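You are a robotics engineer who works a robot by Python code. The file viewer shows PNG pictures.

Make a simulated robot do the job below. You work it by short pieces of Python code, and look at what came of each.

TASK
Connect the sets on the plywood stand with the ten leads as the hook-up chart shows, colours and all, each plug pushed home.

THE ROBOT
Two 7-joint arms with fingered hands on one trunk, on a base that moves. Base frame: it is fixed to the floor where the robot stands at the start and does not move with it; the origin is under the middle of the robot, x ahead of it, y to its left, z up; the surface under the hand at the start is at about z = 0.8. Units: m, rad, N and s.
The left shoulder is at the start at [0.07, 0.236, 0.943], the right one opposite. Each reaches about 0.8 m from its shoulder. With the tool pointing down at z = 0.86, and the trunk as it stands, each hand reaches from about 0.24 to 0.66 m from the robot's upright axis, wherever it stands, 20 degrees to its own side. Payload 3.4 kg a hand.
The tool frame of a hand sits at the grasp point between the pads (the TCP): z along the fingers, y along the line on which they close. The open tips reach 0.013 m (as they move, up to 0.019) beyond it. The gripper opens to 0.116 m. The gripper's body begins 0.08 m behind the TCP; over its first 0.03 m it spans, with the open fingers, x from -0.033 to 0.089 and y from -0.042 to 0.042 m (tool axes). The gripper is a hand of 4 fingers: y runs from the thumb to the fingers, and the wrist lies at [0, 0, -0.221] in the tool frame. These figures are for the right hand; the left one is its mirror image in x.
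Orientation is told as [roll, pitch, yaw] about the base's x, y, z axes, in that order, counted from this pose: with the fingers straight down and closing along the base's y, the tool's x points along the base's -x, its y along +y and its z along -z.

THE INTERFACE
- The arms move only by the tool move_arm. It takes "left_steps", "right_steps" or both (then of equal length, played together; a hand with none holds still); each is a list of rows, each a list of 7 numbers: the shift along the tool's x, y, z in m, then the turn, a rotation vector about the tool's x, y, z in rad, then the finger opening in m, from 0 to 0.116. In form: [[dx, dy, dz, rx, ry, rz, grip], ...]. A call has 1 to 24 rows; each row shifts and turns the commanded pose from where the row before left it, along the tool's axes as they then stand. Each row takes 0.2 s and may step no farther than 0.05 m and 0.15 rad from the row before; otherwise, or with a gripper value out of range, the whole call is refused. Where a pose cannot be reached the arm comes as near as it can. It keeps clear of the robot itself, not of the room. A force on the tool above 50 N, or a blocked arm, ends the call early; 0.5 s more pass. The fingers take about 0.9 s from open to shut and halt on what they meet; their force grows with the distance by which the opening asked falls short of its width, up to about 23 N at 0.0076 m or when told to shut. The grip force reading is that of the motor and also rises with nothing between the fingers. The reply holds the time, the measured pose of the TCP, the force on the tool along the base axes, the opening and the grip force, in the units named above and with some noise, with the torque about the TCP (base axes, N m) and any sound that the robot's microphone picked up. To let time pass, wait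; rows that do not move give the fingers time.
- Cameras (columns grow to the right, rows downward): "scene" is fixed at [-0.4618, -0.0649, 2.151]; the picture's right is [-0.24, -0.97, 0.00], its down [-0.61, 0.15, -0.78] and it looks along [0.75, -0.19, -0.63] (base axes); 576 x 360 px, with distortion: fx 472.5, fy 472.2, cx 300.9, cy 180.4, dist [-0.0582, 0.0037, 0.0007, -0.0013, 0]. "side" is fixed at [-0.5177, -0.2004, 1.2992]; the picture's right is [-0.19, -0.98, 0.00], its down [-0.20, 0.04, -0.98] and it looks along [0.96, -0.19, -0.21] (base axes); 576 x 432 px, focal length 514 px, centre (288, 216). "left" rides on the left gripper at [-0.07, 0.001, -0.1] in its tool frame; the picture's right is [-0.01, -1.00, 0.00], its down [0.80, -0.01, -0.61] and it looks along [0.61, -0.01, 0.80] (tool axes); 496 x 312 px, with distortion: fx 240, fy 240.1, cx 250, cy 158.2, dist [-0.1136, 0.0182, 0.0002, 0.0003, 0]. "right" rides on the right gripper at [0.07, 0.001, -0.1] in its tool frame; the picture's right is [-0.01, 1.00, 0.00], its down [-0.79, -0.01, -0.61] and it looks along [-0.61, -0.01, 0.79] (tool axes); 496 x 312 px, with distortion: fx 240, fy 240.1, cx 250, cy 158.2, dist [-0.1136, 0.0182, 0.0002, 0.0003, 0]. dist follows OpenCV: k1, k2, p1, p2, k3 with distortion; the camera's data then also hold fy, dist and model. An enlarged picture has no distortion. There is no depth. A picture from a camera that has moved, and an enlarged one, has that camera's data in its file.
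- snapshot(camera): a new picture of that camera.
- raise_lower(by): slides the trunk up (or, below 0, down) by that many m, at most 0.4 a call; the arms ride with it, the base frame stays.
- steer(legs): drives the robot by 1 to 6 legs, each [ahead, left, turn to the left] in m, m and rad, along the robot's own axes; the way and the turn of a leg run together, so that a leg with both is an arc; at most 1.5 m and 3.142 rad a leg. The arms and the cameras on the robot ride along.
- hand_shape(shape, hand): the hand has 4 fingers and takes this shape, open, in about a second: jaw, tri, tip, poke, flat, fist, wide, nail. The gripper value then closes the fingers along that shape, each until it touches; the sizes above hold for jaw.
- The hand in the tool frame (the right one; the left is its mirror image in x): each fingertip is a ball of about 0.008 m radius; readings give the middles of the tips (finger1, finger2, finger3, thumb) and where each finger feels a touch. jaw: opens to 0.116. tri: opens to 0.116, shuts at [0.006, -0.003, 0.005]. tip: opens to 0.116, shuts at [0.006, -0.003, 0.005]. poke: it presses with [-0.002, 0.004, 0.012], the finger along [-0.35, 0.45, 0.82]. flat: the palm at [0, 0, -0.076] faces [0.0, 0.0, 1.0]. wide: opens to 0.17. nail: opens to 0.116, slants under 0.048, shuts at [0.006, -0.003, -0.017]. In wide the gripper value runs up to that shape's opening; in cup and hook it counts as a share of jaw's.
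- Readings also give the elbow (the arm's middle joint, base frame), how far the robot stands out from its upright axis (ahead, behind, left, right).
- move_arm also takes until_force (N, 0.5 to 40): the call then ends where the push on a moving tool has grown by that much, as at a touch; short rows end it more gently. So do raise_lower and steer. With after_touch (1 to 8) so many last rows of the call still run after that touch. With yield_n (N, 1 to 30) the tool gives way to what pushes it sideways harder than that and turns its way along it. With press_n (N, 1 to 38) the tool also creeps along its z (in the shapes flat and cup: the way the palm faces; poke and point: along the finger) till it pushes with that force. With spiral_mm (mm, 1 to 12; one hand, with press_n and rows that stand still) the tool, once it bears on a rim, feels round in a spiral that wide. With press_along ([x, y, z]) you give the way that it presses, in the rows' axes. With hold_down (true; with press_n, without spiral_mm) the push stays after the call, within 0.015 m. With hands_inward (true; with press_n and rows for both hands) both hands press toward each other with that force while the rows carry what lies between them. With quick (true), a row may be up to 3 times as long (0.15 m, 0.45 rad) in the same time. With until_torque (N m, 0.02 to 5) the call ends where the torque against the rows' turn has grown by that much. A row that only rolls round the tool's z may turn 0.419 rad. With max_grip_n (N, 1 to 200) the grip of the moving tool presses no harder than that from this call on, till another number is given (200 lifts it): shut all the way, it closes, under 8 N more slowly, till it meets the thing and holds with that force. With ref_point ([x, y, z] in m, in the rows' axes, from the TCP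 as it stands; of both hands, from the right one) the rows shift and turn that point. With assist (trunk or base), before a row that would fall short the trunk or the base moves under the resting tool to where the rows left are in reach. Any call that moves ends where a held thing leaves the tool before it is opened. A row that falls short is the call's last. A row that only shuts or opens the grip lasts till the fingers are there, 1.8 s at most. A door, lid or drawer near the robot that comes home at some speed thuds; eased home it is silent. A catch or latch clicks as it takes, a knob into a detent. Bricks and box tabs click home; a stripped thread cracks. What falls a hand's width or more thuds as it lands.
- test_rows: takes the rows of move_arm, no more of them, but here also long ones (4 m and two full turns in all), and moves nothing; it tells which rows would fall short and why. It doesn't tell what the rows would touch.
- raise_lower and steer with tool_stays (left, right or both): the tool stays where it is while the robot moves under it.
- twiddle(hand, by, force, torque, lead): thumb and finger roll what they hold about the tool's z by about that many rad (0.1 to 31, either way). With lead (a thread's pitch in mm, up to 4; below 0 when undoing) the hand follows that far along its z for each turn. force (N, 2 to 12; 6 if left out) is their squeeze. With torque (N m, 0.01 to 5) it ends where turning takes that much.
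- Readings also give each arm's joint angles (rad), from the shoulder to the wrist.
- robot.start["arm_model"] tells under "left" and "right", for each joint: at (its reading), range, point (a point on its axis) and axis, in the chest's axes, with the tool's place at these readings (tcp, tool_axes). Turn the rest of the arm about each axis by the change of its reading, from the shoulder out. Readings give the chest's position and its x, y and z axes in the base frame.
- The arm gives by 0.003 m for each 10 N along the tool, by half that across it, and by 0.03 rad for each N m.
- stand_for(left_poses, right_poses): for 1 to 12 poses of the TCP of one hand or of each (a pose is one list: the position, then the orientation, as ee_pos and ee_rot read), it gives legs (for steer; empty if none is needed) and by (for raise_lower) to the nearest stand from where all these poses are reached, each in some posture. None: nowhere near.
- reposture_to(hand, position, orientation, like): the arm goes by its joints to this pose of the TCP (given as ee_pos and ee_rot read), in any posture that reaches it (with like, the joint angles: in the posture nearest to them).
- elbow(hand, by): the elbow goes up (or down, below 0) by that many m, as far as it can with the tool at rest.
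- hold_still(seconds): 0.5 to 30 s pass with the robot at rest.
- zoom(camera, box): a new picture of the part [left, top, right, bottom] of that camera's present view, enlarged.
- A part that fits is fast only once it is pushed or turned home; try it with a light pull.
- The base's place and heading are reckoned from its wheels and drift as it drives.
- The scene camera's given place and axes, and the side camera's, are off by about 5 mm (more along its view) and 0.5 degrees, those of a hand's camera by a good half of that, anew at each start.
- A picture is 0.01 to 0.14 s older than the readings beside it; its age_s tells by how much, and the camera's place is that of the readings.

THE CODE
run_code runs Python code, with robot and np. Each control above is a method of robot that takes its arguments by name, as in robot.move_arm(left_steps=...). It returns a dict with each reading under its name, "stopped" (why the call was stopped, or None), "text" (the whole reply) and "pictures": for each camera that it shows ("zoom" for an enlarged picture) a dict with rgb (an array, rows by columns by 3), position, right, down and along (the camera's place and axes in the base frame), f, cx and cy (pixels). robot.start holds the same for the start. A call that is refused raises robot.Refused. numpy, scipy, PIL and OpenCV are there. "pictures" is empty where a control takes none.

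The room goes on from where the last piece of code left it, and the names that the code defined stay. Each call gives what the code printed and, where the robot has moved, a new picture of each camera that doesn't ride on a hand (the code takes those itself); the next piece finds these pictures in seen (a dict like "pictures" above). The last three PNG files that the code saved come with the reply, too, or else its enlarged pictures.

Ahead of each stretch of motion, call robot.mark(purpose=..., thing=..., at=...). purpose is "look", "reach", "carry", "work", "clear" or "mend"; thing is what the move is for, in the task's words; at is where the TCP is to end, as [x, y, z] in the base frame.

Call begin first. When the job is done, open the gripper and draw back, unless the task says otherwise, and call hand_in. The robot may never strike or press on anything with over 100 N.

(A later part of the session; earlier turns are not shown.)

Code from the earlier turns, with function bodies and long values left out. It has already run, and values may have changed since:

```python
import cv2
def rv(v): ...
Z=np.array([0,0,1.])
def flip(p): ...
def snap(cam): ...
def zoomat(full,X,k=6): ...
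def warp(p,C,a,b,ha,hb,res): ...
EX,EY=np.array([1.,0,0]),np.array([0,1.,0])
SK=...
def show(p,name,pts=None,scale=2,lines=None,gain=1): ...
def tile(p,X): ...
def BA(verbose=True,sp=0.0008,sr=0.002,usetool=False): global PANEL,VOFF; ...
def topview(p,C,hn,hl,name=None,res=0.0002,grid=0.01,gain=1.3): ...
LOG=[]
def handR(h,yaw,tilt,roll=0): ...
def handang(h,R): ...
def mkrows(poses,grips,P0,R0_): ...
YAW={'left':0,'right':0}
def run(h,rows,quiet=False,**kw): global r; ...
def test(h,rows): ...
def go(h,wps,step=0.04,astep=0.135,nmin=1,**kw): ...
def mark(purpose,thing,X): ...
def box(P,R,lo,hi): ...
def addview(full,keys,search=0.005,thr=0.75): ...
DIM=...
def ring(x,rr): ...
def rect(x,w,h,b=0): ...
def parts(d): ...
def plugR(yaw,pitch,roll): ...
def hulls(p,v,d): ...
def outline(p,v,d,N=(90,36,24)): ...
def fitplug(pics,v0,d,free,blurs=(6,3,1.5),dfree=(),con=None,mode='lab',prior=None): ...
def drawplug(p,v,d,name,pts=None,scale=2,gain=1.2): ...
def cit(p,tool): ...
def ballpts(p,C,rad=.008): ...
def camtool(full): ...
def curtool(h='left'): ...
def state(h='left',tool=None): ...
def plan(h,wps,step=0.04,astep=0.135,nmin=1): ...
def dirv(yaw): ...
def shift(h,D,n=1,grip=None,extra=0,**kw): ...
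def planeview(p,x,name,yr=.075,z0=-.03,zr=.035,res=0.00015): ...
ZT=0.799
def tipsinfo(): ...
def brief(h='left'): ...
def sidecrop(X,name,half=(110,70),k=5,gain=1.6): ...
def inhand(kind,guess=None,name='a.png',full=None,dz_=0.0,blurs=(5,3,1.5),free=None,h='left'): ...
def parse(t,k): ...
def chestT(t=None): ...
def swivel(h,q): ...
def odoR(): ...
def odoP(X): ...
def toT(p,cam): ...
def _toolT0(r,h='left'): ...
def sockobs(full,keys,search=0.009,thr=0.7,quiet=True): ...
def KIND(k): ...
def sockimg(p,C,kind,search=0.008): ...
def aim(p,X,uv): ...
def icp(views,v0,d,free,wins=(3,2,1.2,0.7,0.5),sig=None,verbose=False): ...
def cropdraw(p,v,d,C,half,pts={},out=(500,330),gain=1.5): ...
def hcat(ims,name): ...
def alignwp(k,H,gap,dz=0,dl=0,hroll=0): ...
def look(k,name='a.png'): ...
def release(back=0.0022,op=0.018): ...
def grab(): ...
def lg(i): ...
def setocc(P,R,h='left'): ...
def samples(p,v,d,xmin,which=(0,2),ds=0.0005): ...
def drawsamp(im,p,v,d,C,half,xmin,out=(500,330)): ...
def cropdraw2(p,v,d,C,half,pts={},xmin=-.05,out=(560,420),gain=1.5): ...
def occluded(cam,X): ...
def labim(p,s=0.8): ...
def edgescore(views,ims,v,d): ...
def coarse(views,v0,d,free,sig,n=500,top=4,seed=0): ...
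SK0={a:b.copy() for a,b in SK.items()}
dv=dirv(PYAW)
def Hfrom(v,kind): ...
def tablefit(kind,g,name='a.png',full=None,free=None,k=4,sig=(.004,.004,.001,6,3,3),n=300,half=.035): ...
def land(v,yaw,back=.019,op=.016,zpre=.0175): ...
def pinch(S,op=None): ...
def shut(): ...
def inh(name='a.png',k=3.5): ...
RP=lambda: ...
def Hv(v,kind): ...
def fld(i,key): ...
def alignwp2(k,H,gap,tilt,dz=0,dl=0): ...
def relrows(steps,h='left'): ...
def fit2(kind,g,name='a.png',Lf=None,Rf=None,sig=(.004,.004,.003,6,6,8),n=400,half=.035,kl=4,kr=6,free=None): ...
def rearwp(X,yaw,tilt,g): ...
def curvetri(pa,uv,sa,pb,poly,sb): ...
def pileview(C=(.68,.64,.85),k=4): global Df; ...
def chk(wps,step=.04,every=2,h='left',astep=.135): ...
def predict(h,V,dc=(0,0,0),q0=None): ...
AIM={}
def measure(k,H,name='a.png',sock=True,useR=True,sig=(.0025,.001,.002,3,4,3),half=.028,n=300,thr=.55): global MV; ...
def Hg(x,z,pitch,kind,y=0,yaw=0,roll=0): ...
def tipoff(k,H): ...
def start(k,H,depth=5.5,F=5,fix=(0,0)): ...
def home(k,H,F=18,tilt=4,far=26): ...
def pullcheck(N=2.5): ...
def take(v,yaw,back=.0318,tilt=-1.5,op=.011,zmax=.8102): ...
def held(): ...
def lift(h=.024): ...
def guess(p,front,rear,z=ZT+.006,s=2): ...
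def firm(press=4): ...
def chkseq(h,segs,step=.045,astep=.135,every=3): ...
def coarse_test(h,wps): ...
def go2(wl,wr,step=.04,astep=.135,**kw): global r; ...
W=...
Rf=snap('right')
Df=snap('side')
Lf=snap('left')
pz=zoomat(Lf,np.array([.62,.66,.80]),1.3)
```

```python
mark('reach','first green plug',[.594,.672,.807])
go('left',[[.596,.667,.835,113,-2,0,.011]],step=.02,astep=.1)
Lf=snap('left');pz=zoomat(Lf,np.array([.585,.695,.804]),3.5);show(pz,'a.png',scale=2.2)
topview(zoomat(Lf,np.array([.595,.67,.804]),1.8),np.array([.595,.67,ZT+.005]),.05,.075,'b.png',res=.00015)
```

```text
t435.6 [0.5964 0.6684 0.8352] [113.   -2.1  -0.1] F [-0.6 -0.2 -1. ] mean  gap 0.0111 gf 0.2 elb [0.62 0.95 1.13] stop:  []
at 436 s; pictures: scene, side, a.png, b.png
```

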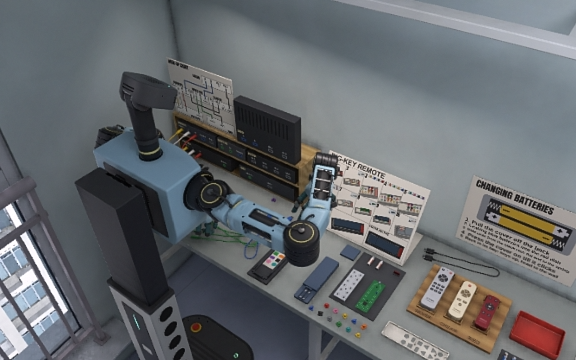

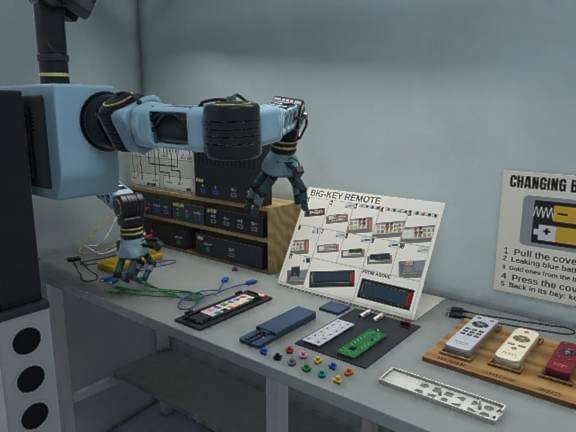

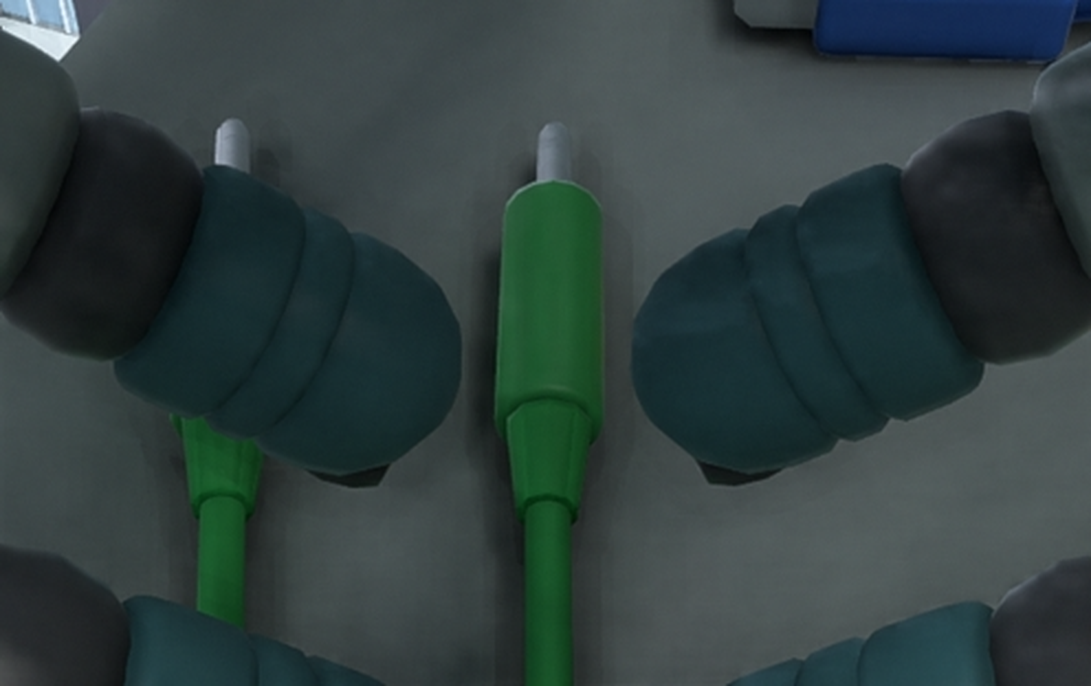

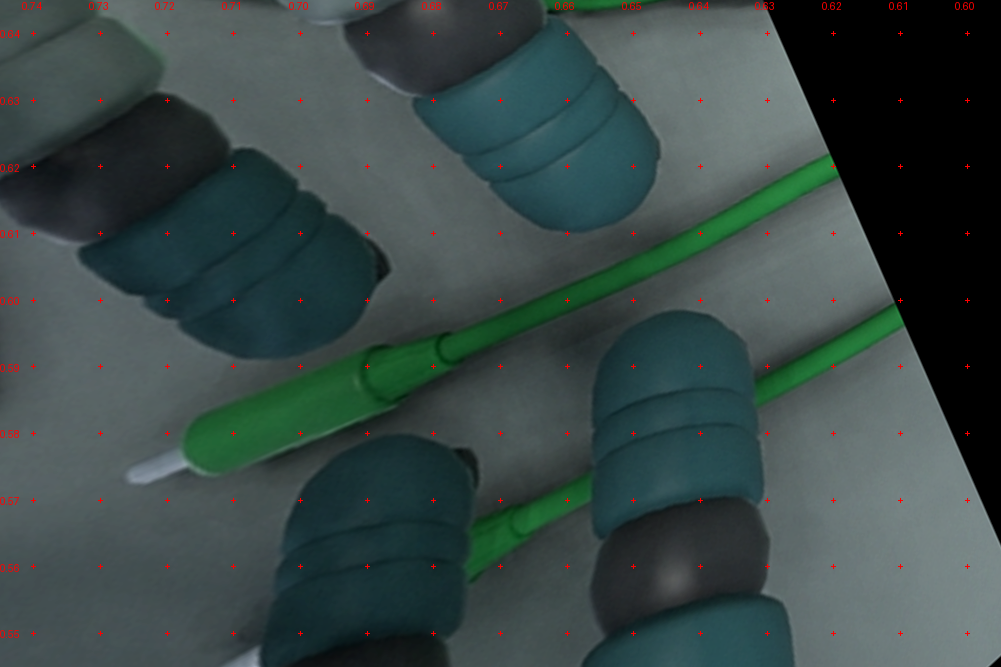

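```python
v=tablefit('jack',[.5785,.7135,113],name='b.png',full=Lf,sig=(.002,.002,.001,3,3,3),n=150)
def grab(v,yaw=None,back=.0435,tilt=-2,op=.010,zmax=.8095,lift=.028):
    yaw=v[3] if yaw is None else yaw;yaw+=360*np.round((YAW['left']-yaw)/360)
    S=v[:3]-back*dirv(v[3]);p,a=state();wp=[[S[0],S[1],ZT+.0175,yaw,tilt,0,op]]
    if p[2]>ZT+.045: wp=[[S[0],S[1],ZT+.031,yaw,tilt,0,op]]+wp
    go('left',wp,step=.013,astep=.07,quiet=True);pinch(S);tipsinfo()
    if state()[0][2]>zmax: print('HELD UP');inh('a.png',1.6);return False
    return True
def shut(lift=.028):
    shift('left',[0,0,0],n=1,grip=0,press_n=3,max_grip_n=22,extra=2)
    shift('left',[0,0,lift],n=4);tipsinfo();inh('a.png',2.)
if grab(v): shut()
```

```text
on table [  0.5786   0.7125   0.804  111.8497   0.       0.    ] [(139, 0.07, 0.06)] 0.7
t438.4 [0.5938 0.6735 0.8087] [111.8  -1.8   0.1] F [0.9 0.6 0.2] mean  gap 0.0107 gf 0.0 elb [0.61 0.95 1.12] stop: stopped in row 7 (left hand): the force on the tool changed by as much as was asked; the c []
   tips [[-0.019, 0.0132, -0.0181], [0.0189, 0.0125, -0.0169], [0.0195, -0.013, -0.0176], [-0.0189, -0.0141, -0.0169]] touch [None, [0.0231, 0.0101, -0.0092], None, None]
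t439.8 [0.5936 0.6732 0.8091] [111.8  -1.8   0.1] F [-1.9 -1.1  5.7] mean [-0.1  0.3  3.1] gap 0.0 gf 9.4 elb [0.61 0.95 1.12] stop:  []
t441.7 [0.5956 0.6741 0.8356] [111.9  -1.9   0.1] F [-0.5 -0.4 -0.1] mean  gap 0.0 gf 9.9 elb [0.62 0.95 1.13] stop:  []
   tips [[-0.0196, 0.0076, -0.0163], [0.0194, 0.0067, -0.0153], [0.0194, -0.0064, -0.0178], [-0.0183, -0.0048, -0.016]] touch None
at 442 s; pictures: scene, side, b.png, a.png
```

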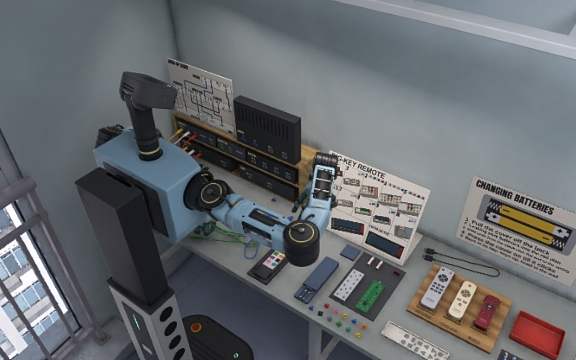

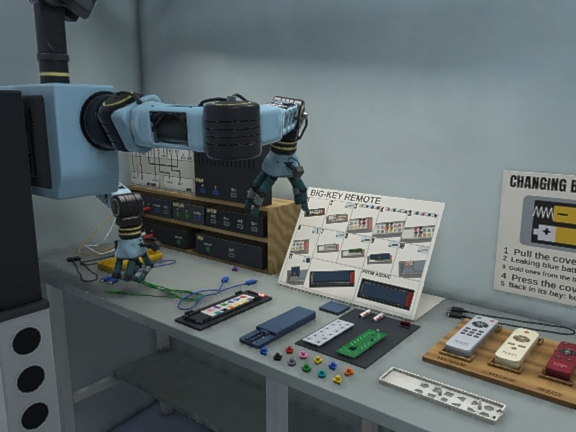

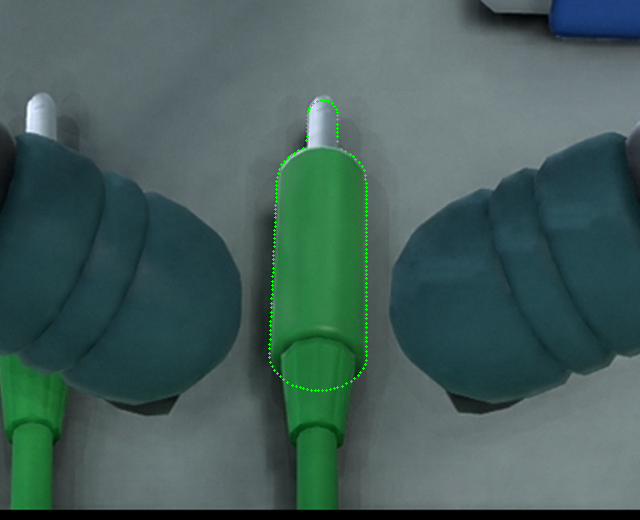

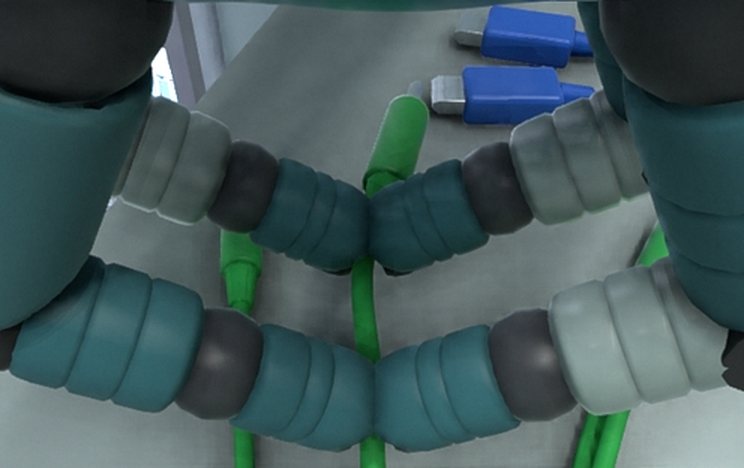

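```python
print(LOG[-2][-700:])
DIM['jack']['Lt']=.0132;DIM['jack']['L']=.027
k='tM'
H,v=measure(k,Hg(43,6,-5,'jack',y=9,yaw=-12),sock=False,useR=False,sig=(.002,.002,.0015,4,4,3))
```

```text
force: [0.17, -0.03, 0.02]
right_wrist_torque: [0.02, -0.03, 0.02]
right_finger_gap: 0.1147
right_gripper_force: 0.1
right_shape: jaw
right_fingertips: [[0.0188, 0.0663, 0.0037], [-0.0194, 0.0661, 0.0051], [-0.0197, -0.0664, 0.0044], [0.0191, -0.0661, 0.004]]
right_joint angles: [2.032, 1.655, -1.957, 2.122, 1.728, -1.461, -2.264]
right_elbow: [0.3464, -0.2738, 1.2607]
left joints allow a turn about the tool's z of: [5.585, -2.094]
trunk travel left (down, up): [-0.776, 0.164]
robot x, y, heading: [0.6767, 0.1246, -0.845]
stands out: [0.465, 0.263, 0.412, 0.575]
chest position: [0.6761, 0.1211, 1.2694]
chest axes: [[0.6653, -0.7466, -0.0018], [0.7466, 0.6653, 0.0011], [0.0004, -0.0021, 1.0]]
in hand [48.  10.1 11.3] [-12.9  -1.7   0. ] | world ang [99.  -3.6 -0.3] | socket-tip (ahead,left,up) [347.9 -15.5  12.5] [(112, 0.09, 0.02)] 0.41
at 442 s; pictures: a.png
```

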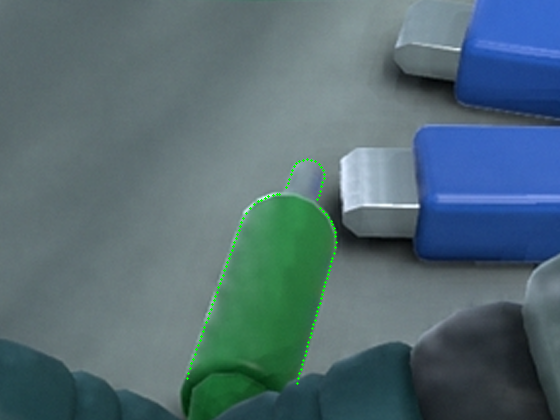

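```python
w=alignwp(k,Hg(46,8,-3,'jack',y=10,yaw=-13),.02);print(np.round(w,3));w[2]-=.003;w[4]=5
mark('carry','first green plug',w)
W=[[.625,.68,.868,92,-1,0,0],[.72,.70,.872,50,1,0,0],[.80,.725,.85,22,4,0,0],w]
go('left',W,step=.03,max_grip_n=22)
H,v=measure(k,Hg(46,8,-3,'jack',y=10,yaw=-13),sig=(.0025,.002,.0025,3,4,3))
Rf=snap('right');show(Rf,'b.png',scale=2.2,gain=1.4)
```

```text
[ 0.853  0.725  0.84  14.282  3.079  0.     0.   ]
t445.6 [0.8516 0.7194 0.8363] [14.5  4.8  0.1] F [ 0.2 -0.3 -0.7] mean  gap 0.0 gf 9.5 elb [0.66 0.93 1.2 ] stop:  []
socket off prior by [-0.4 -0.2 -1.1]
right cam socket off (mm) [ 1.2 -0.4] 0.76
in hand [40.3 11.4  8.5] [-14.9  -5.2  -0.2] | world ang [-0.4 -0.6  1.2] | socket-tip (ahead,left,up) [26.2  6.3  1.5] [(97, 0.06, 0.05), (113, 0.12, 0.03)] 1.29
at 447 s; pictures: scene, side, a.png, b.png
```

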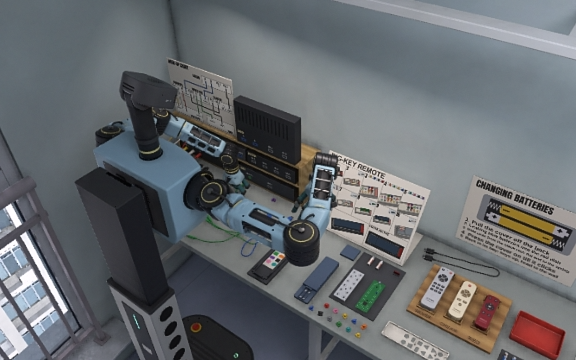

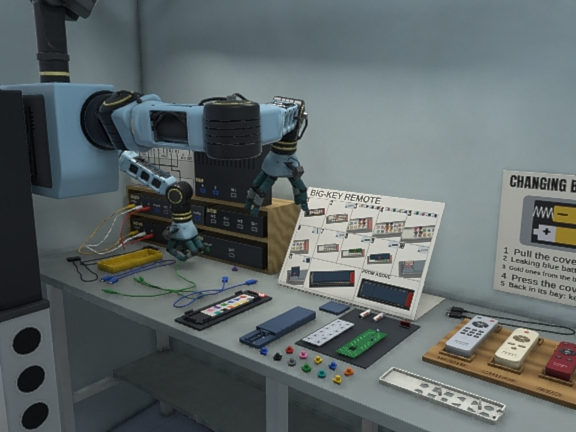

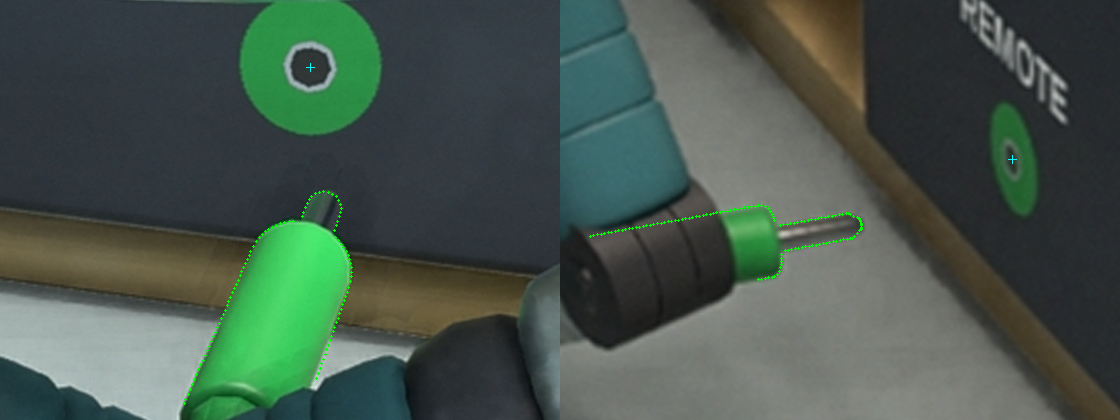

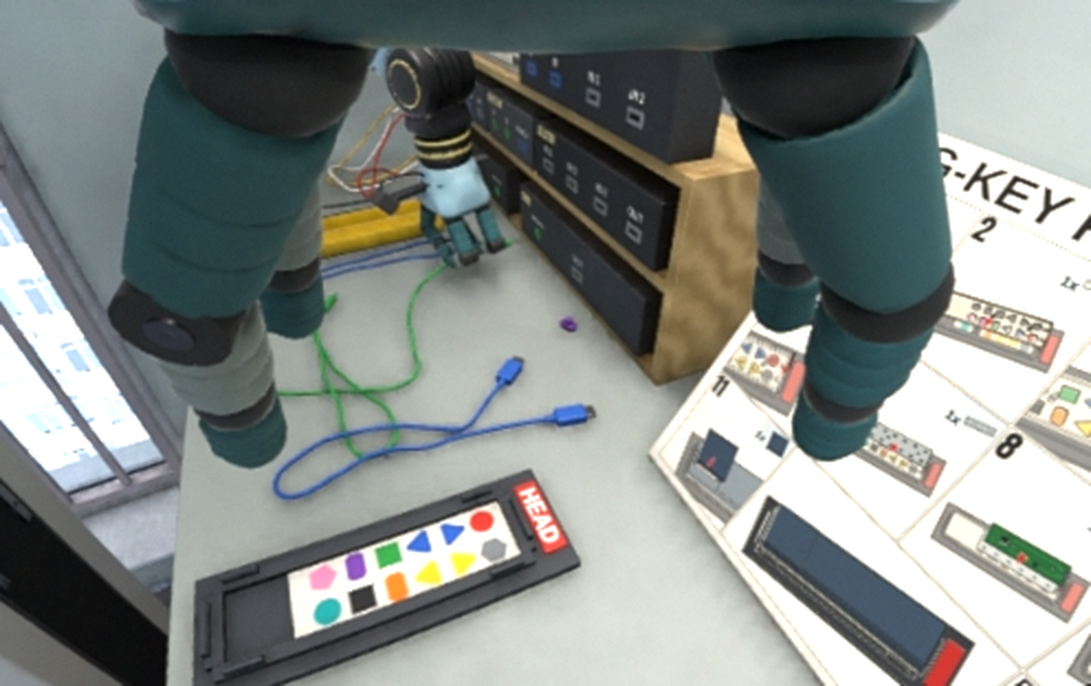

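```python
mark('work','first green plug',SK[k]-dv*.042)
go('left',[alignwp(k,H,.005)],step=.008,astep=.05)
H,v=measure(k,H,sock=False,sig=(.001,.001,.001,2,2,3),n=120)
```

```text
t448.3 [0.8716 0.724  0.8373] [15.9  5.7  0. ] F [-1.   0.1 -0.6] mean  gap 0.0 gf 16.7 elb [0.66 0.92 1.19] stop:  []
in hand [39.3 10.8  7.5] [-13.8  -6.2  -0. ] | world ang [ 2.2 -0.7  1.3] | socket-tip (ahead,left,up) [ 6.8  2.  -0.4] [(98, 0.11, 0.11), (108, 0.27, -0.09)] 1.2
at 448 s; pictures: scene, side, a.png
```

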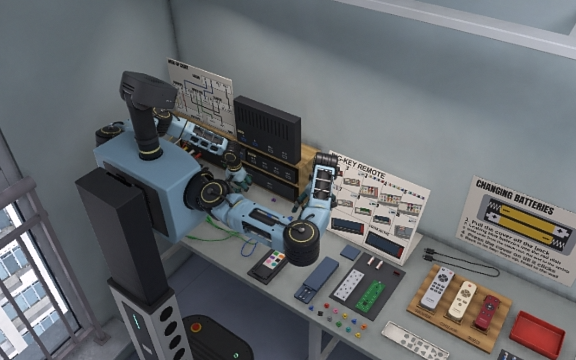

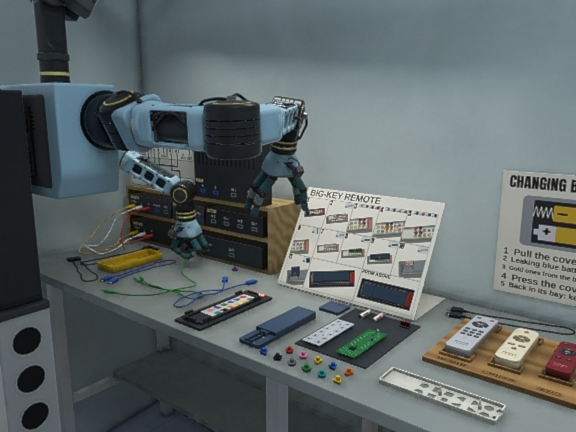

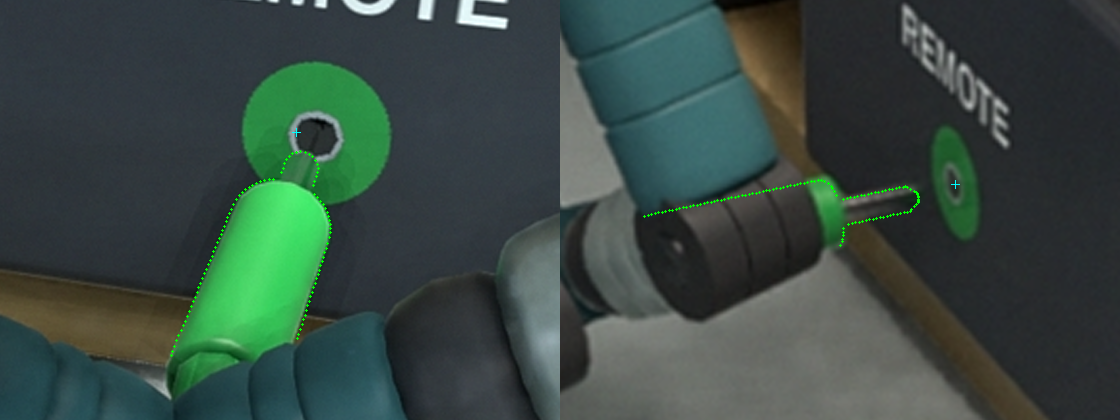

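```python
H,v=measure(k,H,sock=True,sig=(.001,.001,.001,2,2,3),n=120,thr=.5)
```

```text
socket not found
right cam socket off (mm) [ 1.2 -0.6] 0.68
in hand [39.3 10.8  7.5] [-13.7  -6.1  -0. ] | world ang [ 2.3 -0.6  1.3] | socket-tip (ahead,left,up) [ 6.8  2.  -0.4] [(98, 0.11, 0.11), (107, 0.18, -0.08)] 1.24
at 448 s; pictures: a.png
```

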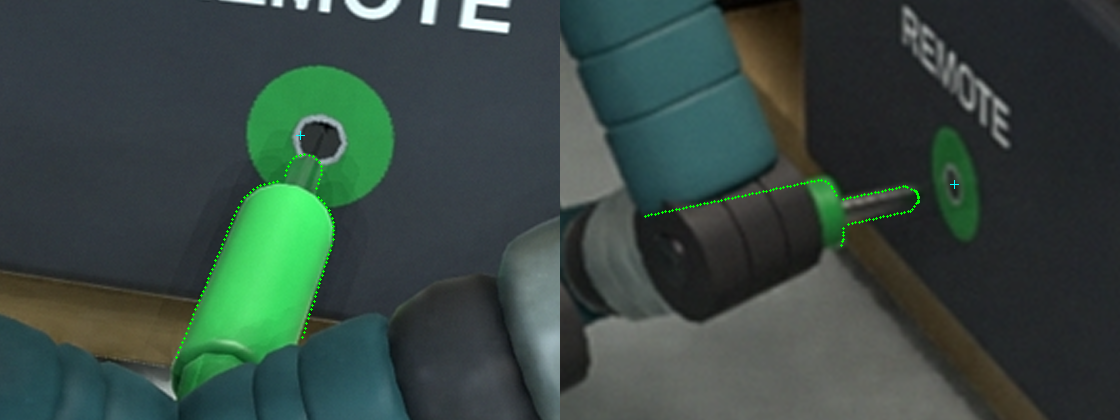

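```python
SK[k]=SK[k]+np.array([0,-.002,-.0003])
o=start(k,H,depth=7,F=5)
look(k)
```

```text
before start [ 6.7  0.1 -0.7] -0.6
t450.4 [0.8854 0.7247 0.8381] [16.   5.8  0.1] F [-0.3 -0.1  0.1] mean  gap 0.0 gf 11.5 elb [0.66 0.91 1.19] stop:  []
after start [-7.1 -0.4 -1.6] -0.5
   tips [[-0.0196, 0.0076, -0.0163], [0.019, 0.0075, -0.0157], [0.0199, -0.0053, -0.016], [-0.0183, -0.0048, -0.016]] touch None
at 450 s; pictures: scene, side, a.png
```

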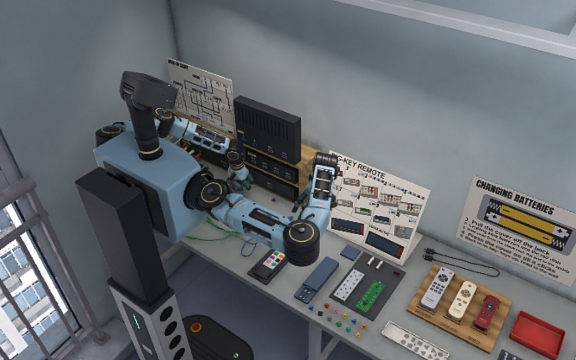

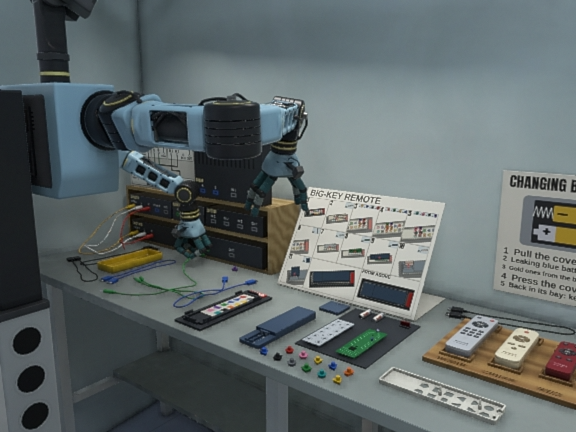

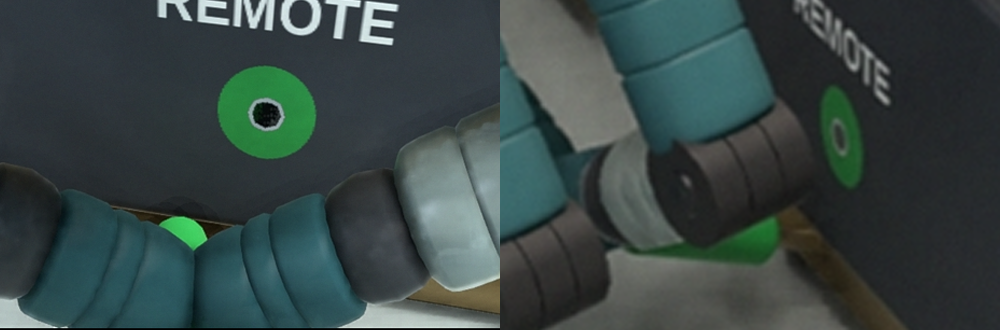

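```python
mark('mend','first green plug',[.83,.715,.807])
go('left',[[.855,.718,.838,12,3,0,0],[.83,.713,.826,10,-1,0,0]],step=.018,astep=.07)
Lf=snap('left');show(Lf,'a.png',scale=2.2)
Df=snap('side');show(zoomat(Df,np.array([.83,.71,.82]),9),'b.png',scale=1.5,gain=1.3)
Rf=snap('right');show(zoomat(Rf,np.array([.83,.71,.82]),5),'c.png',scale=1.5,gain=1.3)
```

```text
t452.0 [0.8309 0.7139 0.8246] [ 9.9 -1.5 -0.2] F [-0.3  0.6 -0.5] mean  gap 0.0 gf 13.5 elb [0.66 0.92 1.19] stop:  []
at 452 s; pictures: scene, side, a.png, b.png, c.png
```

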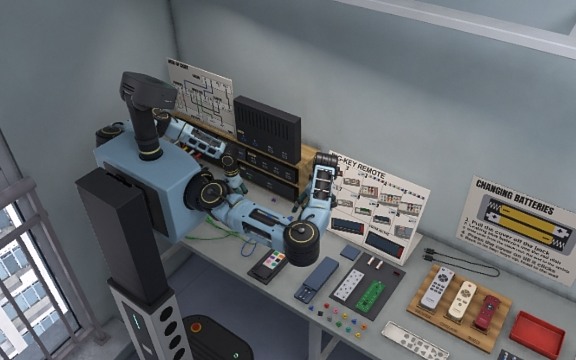

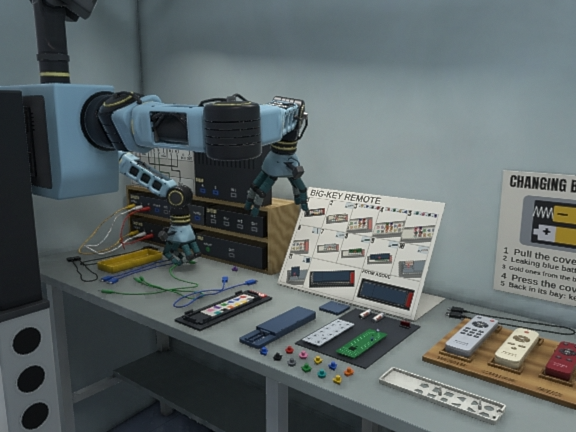

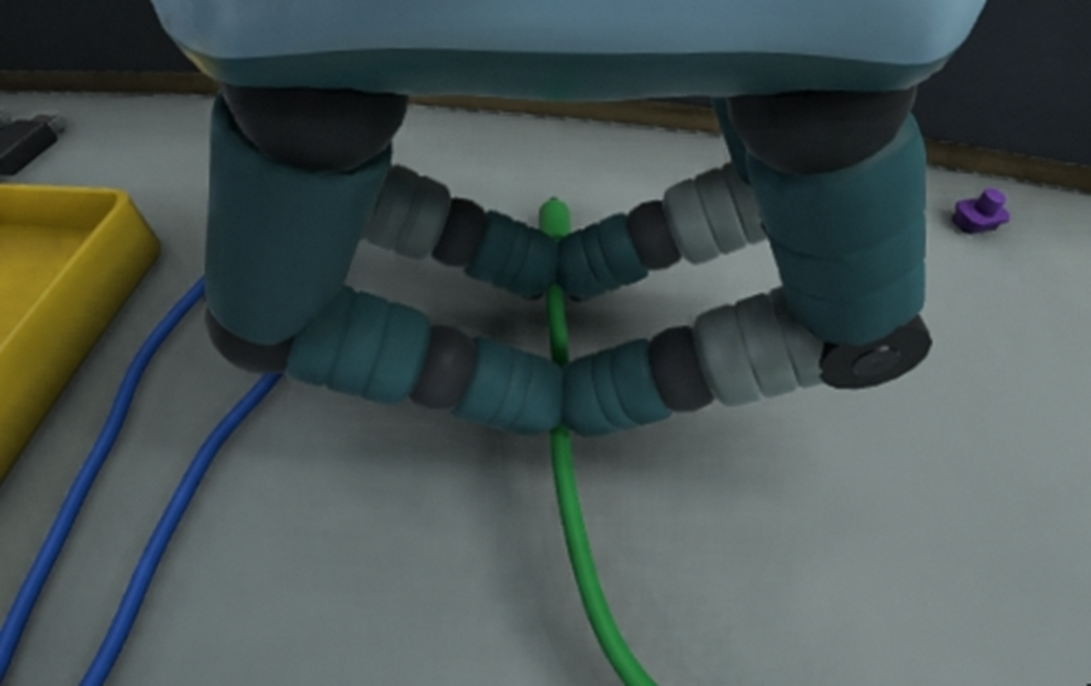

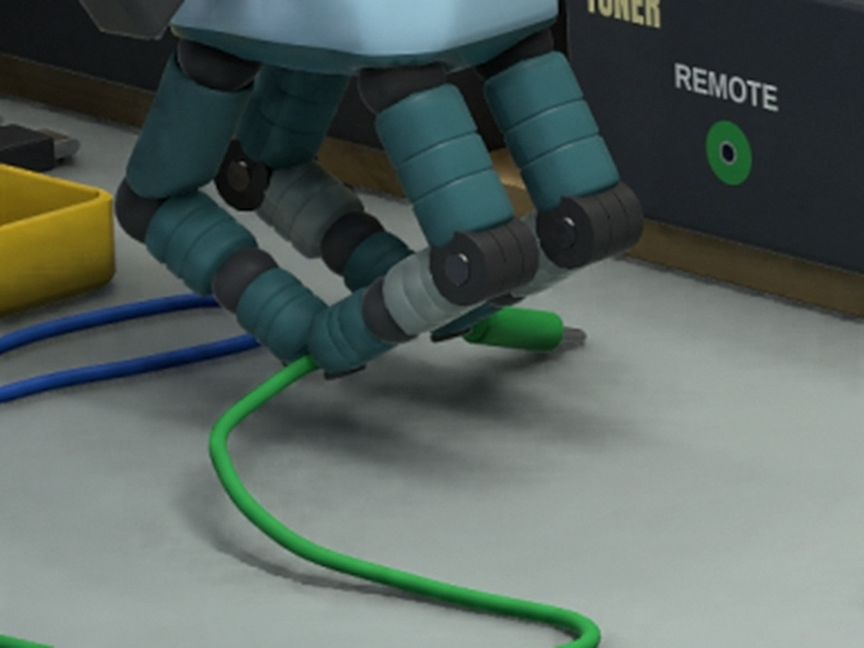

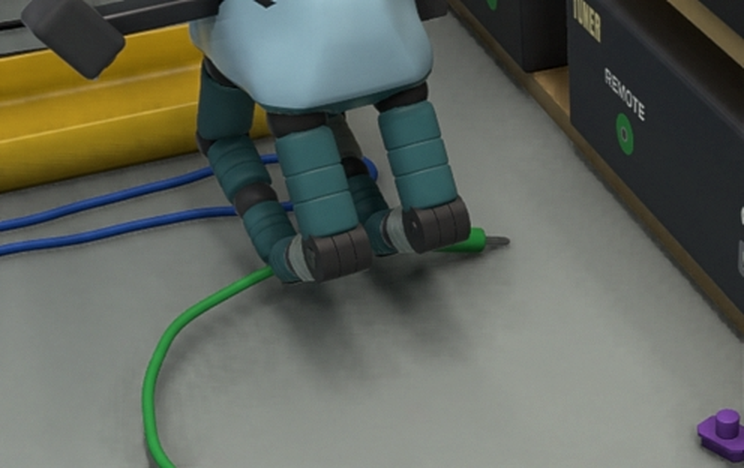

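```python
p,a=state()
go('left',[[p[0]-.002,p[1],ZT+.016,10,-2,0,0]],step=.006,quiet=True)
shift('left',[0,0,-.010],n=5,until_force=3)
shift('left',[0,0,.0005],n=1,grip=.009,extra=1)
v=tablefit('jack',[*(state()[0]+.041*dirv(10))[:2],10],name='b.png',sig=(.003,.003,.001,5,3,3),n=200)
p,a=state();print('behind front',(v[:3]-p)@dirv(v[3]),'lat',(v[:3]-p)@dirv(v[3]+90));inh('a.png',2.)
```

```text
t454.8 [0.829  0.7135 0.8094] [10.1 -1.5 -0. ] F [-1.4  0.3  0.9] mean  gap 0.0 gf 10.6 elb [0.66 0.92 1.18] stop: stopped in row 5 (left hand): the force on the tool changed by as much as was asked; the c []
t456.6 [0.829  0.7136 0.809 ] [10.1 -1.6 -0. ] F [-0.9  0.3  0. ] mean  gap 0.009 gf 0.1 elb [0.66 0.92 1.18] stop:  []
on table [ 0.8676  0.7246  0.804  12.3952  0.      0.    ] [(130, 0.11, 0.11)] 0.69
behind front 0.04005204536530541 lat 0.0024924970234547496
at 457 s; pictures: scene, side, b.png, a.png
```

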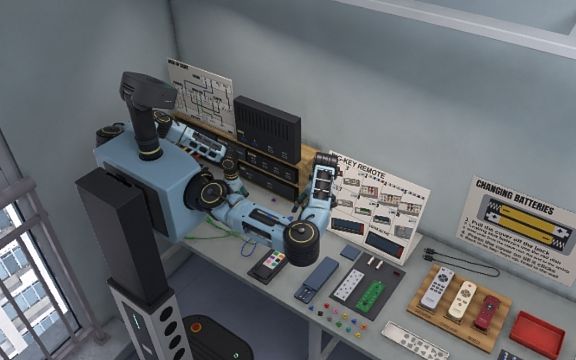

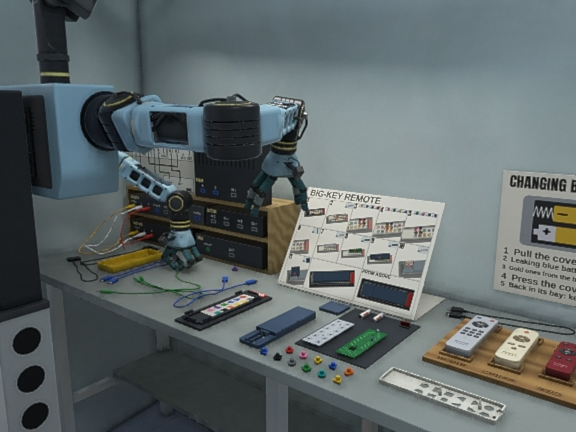

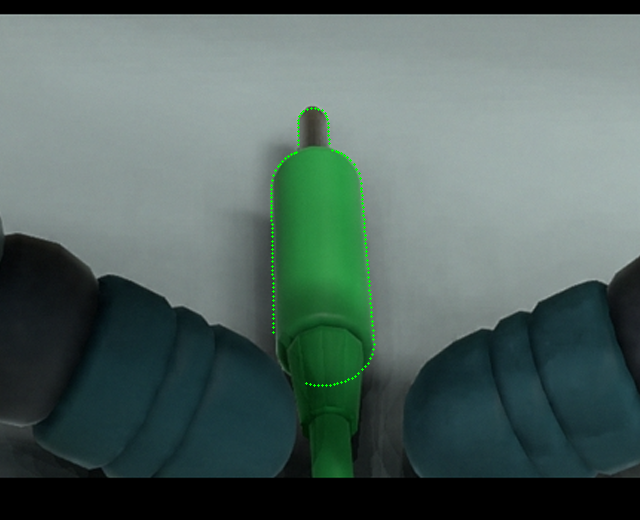

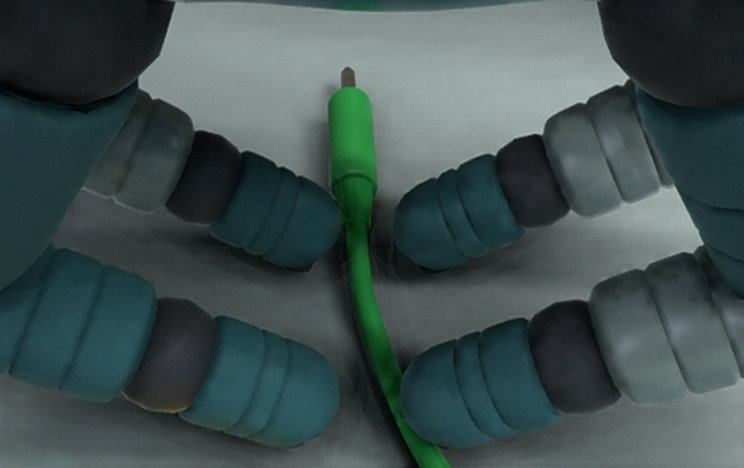

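```python
S=v[:3]-.0452*dirv(v[3]+1.5)
go('left',[[S[0],S[1],.8105,19,-1.5,0,.009]],step=.004,astep=.07,quiet=True)
pinch(S);tipsinfo();inh('b.png',2.)
shift('left',[0,0,0],n=1,grip=0,press_n=3,max_grip_n=22,extra=2);tipsinfo();inh('a.png',2.)
```

```text
t459.2 [0.8239 0.7149 0.8086] [19.2 -1.8  0.2] F [-0.7 -0.6  2.6] mean  gap 0.009 gf 0.1 elb [0.66 0.92 1.17] stop: stopped in row 4 (left hand): the force on the tool changed by as much as was asked; the c []
   tips [[-0.0189, 0.0123, -0.0176], [0.0198, 0.0136, -0.0175], [0.0186, -0.0127, -0.0173], [-0.0194, -0.0123, -0.0171]] touch None
t460.7 [0.824  0.7144 0.8082] [19.3 -1.7  0.2] F [ 0.3 -0.7  2.8] mean [ 0.3 -1.3  3.8] gap 0.0001 gf 22.1 elb [0.65 0.92 1.18] stop:  []
   tips [[-0.0188, 0.0069, -0.0181], [0.018, 0.0063, -0.0163], [0.0187, -0.0064, -0.0166], [-0.0188, -0.0022, -0.017]] touch None
at 461 s; pictures: scene, side, b.png, a.png
```

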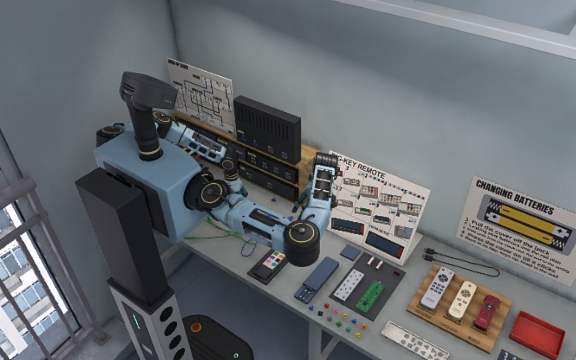

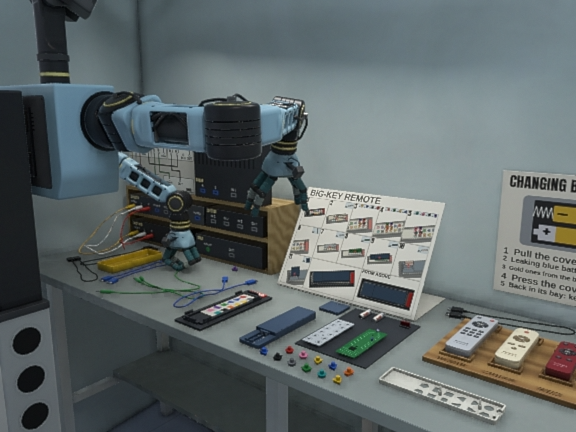

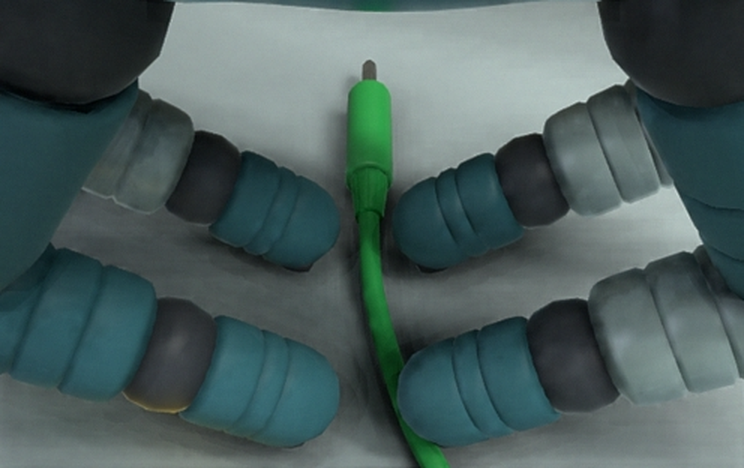

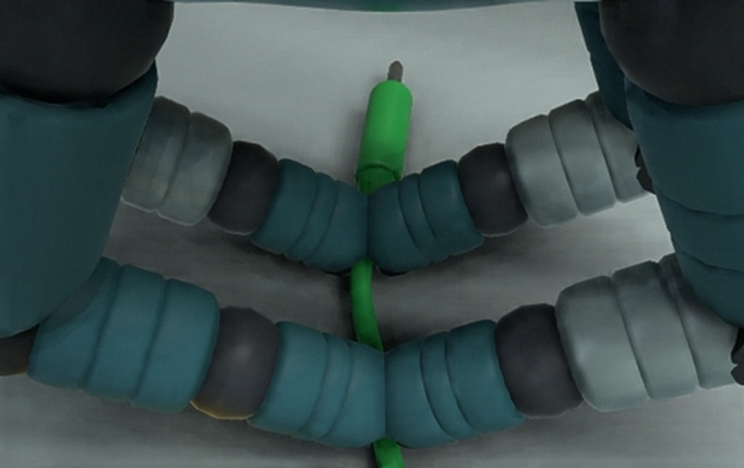

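```python
TPL={}
def storetpl(k):
    Lf=snap('left');ps=zoomat(Lf,SK[k],3);TPL[k]=warp(ps,SK[k]+Z*.004,-EY,-Z,.016,.007,.00015).astype(np.float32)
def resock(k,search=.004):
    """re-find the socket in the present left picture with the stored upper part of its rim"""
    Lf=snap('left');ps=zoomat(Lf,SK[k],3);res=.00015;im=warp(ps,SK[k]+Z*.004,-EY,-Z,.016+search,.007+search,res).astype(np.float32);T=TPL[k]
    m=np.ones(T.shape,np.float32);h,w=T.shape[:2];r0=int((.007+.004-.001)/res);hw=int((.004 if KIND(k) in('jack','rca') else .009)/res);m[r0:,w//2-hw:w//2+hw]=0
    sc=cv2.matchTemplate(im,T,cv2.TM_CCOEFF_NORMED,mask=m);sc=np.nan_to_num(sc);i,j=np.unravel_index(np.argmax(sc),sc.shape)
    D=-EY*(j-(sc.shape[1]-1)/2)*res-Z*(i-(sc.shape[0]-1)/2)*res
    # a shift up/down on the panel may be a shift in depth: split it across the line of sight
    dr=SK[k]-ps['position'];dr/=np.linalg.norm(dr);D2=D-dr*(D@dr)
    print('socket re-found, moved',np.round(D2*1000,1),round(float(sc[i,j]),2))
    if sc[i,j]>.7: SK[k]=SK[k]+D2
def fine(k,H,n=120):
    old=SK[k].copy();resock(k)
    Rf=snap('right');d0=AIM['R'].T@(old-Rf['position']);d1=SK[k]-Rf['position'];AIM['R']=rv(np.cross(d0/np.linalg.norm(d0),d1/np.linalg.norm(d1)))
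    return measure(k,H,sock=False,sig=(.001,.001,.001,2,2,3),n=n)
SK0[k]=np.array([0.9331,0.7265,0.8335]);SK[k]=SK0[k].copy()
H0=Hg(45,6,-4,'jack',y=6,yaw=-8);w=alignwp(k,H0,.02);w[2]-=.002;w[4]=5;print(np.round(w,3))
mark('carry','first green plug',w)
go('left',[[.826,.715,.825,17,0,0,0],w],step=.012,astep=.06)
H,v=measure(k,H0,sig=(.0025,.002,.0025,3,4,3));storetpl(k)
```

```text
[0.854 0.724 0.834 9.28  5.    0.    0.   ]
t462.5 [0.8538 0.7257 0.8334] [ 9.2  5.3 -0.2] F [-1.   0.6 -0.7] mean  gap 0.0001 gf 10.0 elb [0.66 0.93 1.19] stop:  []
socket off prior by [ 0.3  0.9 -0.4]
right cam socket off (mm) [ 0.8 -0.3] 0.77
in hand [43.3  8.9  8.3] [-12.   -2.5  -0.4] | world ang [-2.8  2.7  0.5] | socket-tip (ahead,left,up) [21.7  3.6  3.3] [(110, 0.06, 0.04), (132, 0.12, 0.09)] 1.37
at 463 s; pictures: scene, side, a.png
```

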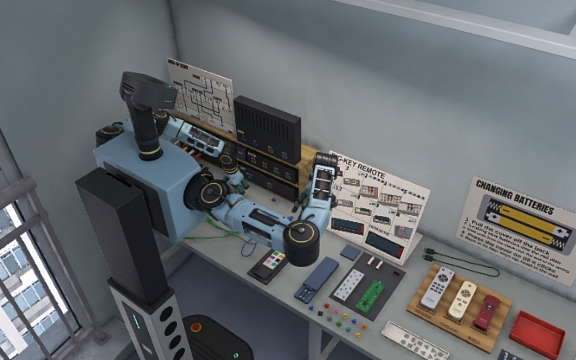

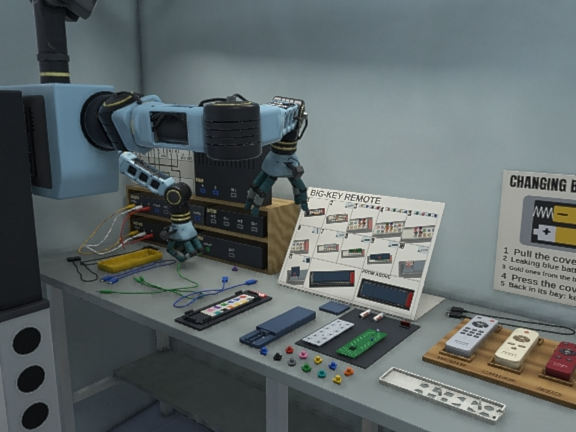

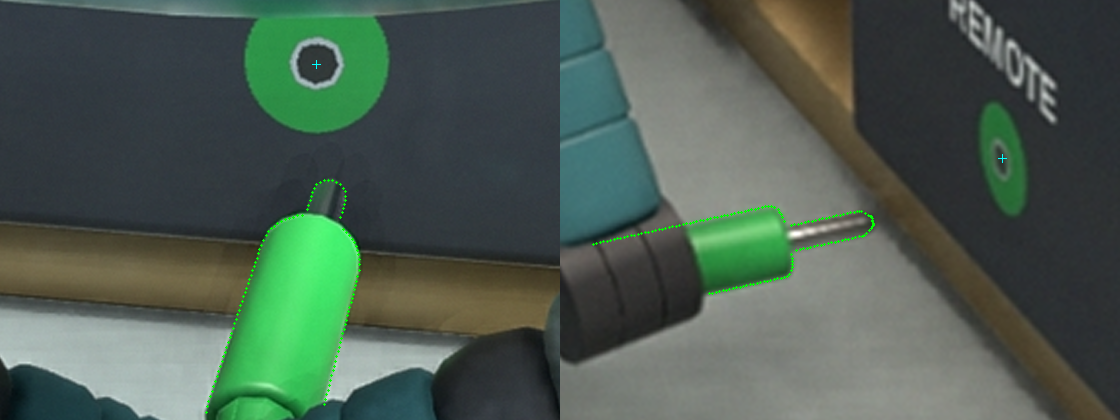

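```python
def resock(k,search=.004,top=.0052):
    Lf=snap('left');ps=zoomat(Lf,SK[k],3);res=.00015;im=warp(ps,SK[k]+Z*.004,-EY,-Z,.016+search,.007+search,res).astype(np.float32);T=TPL[k]
    m=np.ones(T.shape,np.float32);h,w=T.shape[:2];r0=int((.007+.004-.001)/res);hw=int((.004 if KIND(k) in('jack','rca') else .009)/res);m[r0:,w//2-hw:w//2+hw]=0;m[:int((.011-top)/res)]=0
    sc=cv2.matchTemplate(im,T,cv2.TM_CCOEFF_NORMED,mask=m);sc=np.nan_to_num(sc);i,j=np.unravel_index(np.argmax(sc),sc.shape)
    D=-EY*(j-(sc.shape[1]-1)/2)*res-Z*(i-(sc.shape[0]-1)/2)*res
    dr=SK[k]-ps['position'];dr/=np.linalg.norm(dr);D2=D-dr*(D@dr)
    print('socket re-found, moved',np.round(D2*1000,1),round(float(sc[i,j]),2))
    if sc[i,j]>.7: SK[k]=SK[k]+D2
mark('work','first green plug',SK[k]-dv*.043)
go('left',[alignwp(k,H,.004)],step=.008,astep=.05,max_grip_n=11)
H,v=fine(k,H)
```

```text
t463.9 [0.8716 0.7251 0.8405] [13.   2.5  0.1] F [0.7 1.1 0.5] mean  gap 0.0001 gf 11.1 elb [0.66 0.92 1.19] stop:  []
socket re-found, moved [ 0.4 -0.2  0.7] 0.9
in hand [43.9  9.1  8.6] [-12.3  -3.1  -0.4] | world ang [ 0.8 -0.6  0.3] | socket-tip (ahead,left,up) [3.8 0.6 0.1] [(113, 0.06, 0.0), (101, 0.14, 0.04)] 1.31
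at 464 s; pictures: scene, side, a.png
```

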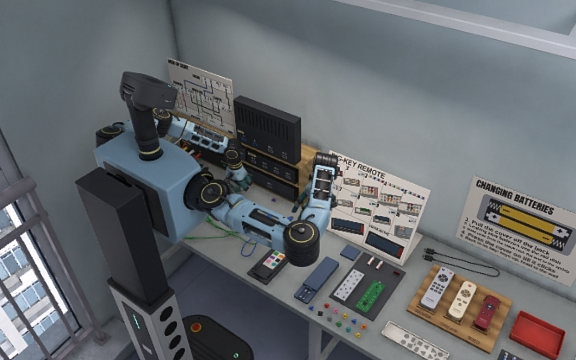

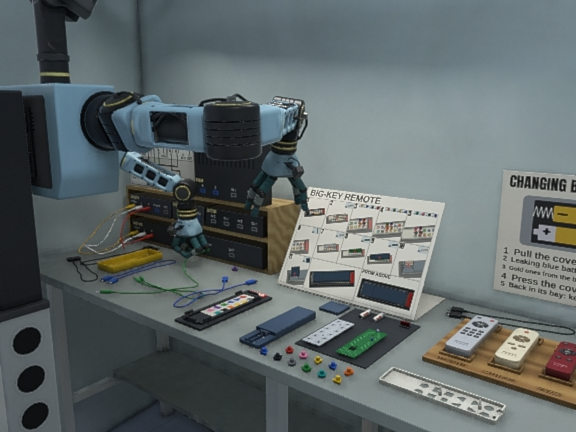

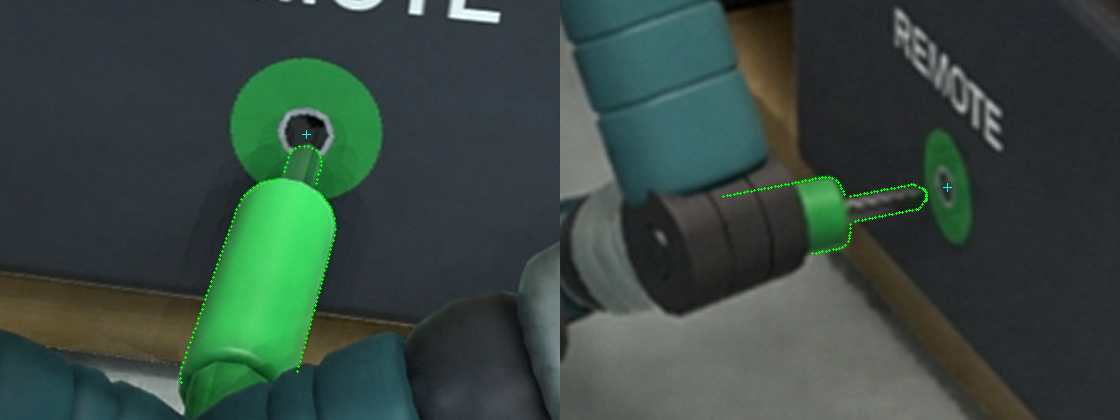

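```python
o=start(k,H,depth=3.5,F=3,fix=(0,.4))
look(k)
```

```text
before start [3.8 0.6 0.1] -0.6
t465.5 [0.8782 0.7242 0.8399] [13.   2.5  0.1] F [-1.8 -0.4 -0.1] mean  gap 0.0001 gf 11.2 elb [0.66 0.91 1.19] stop:  []
after start [-2.8  1.7  0.7] -0.6
   tips [[-0.0188, 0.0077, -0.0161], [0.018, 0.0063, -0.0163], [0.0187, -0.0057, -0.016], [-0.0188, -0.0022, -0.017]] touch None
at 466 s; pictures: scene, side, a.png
```

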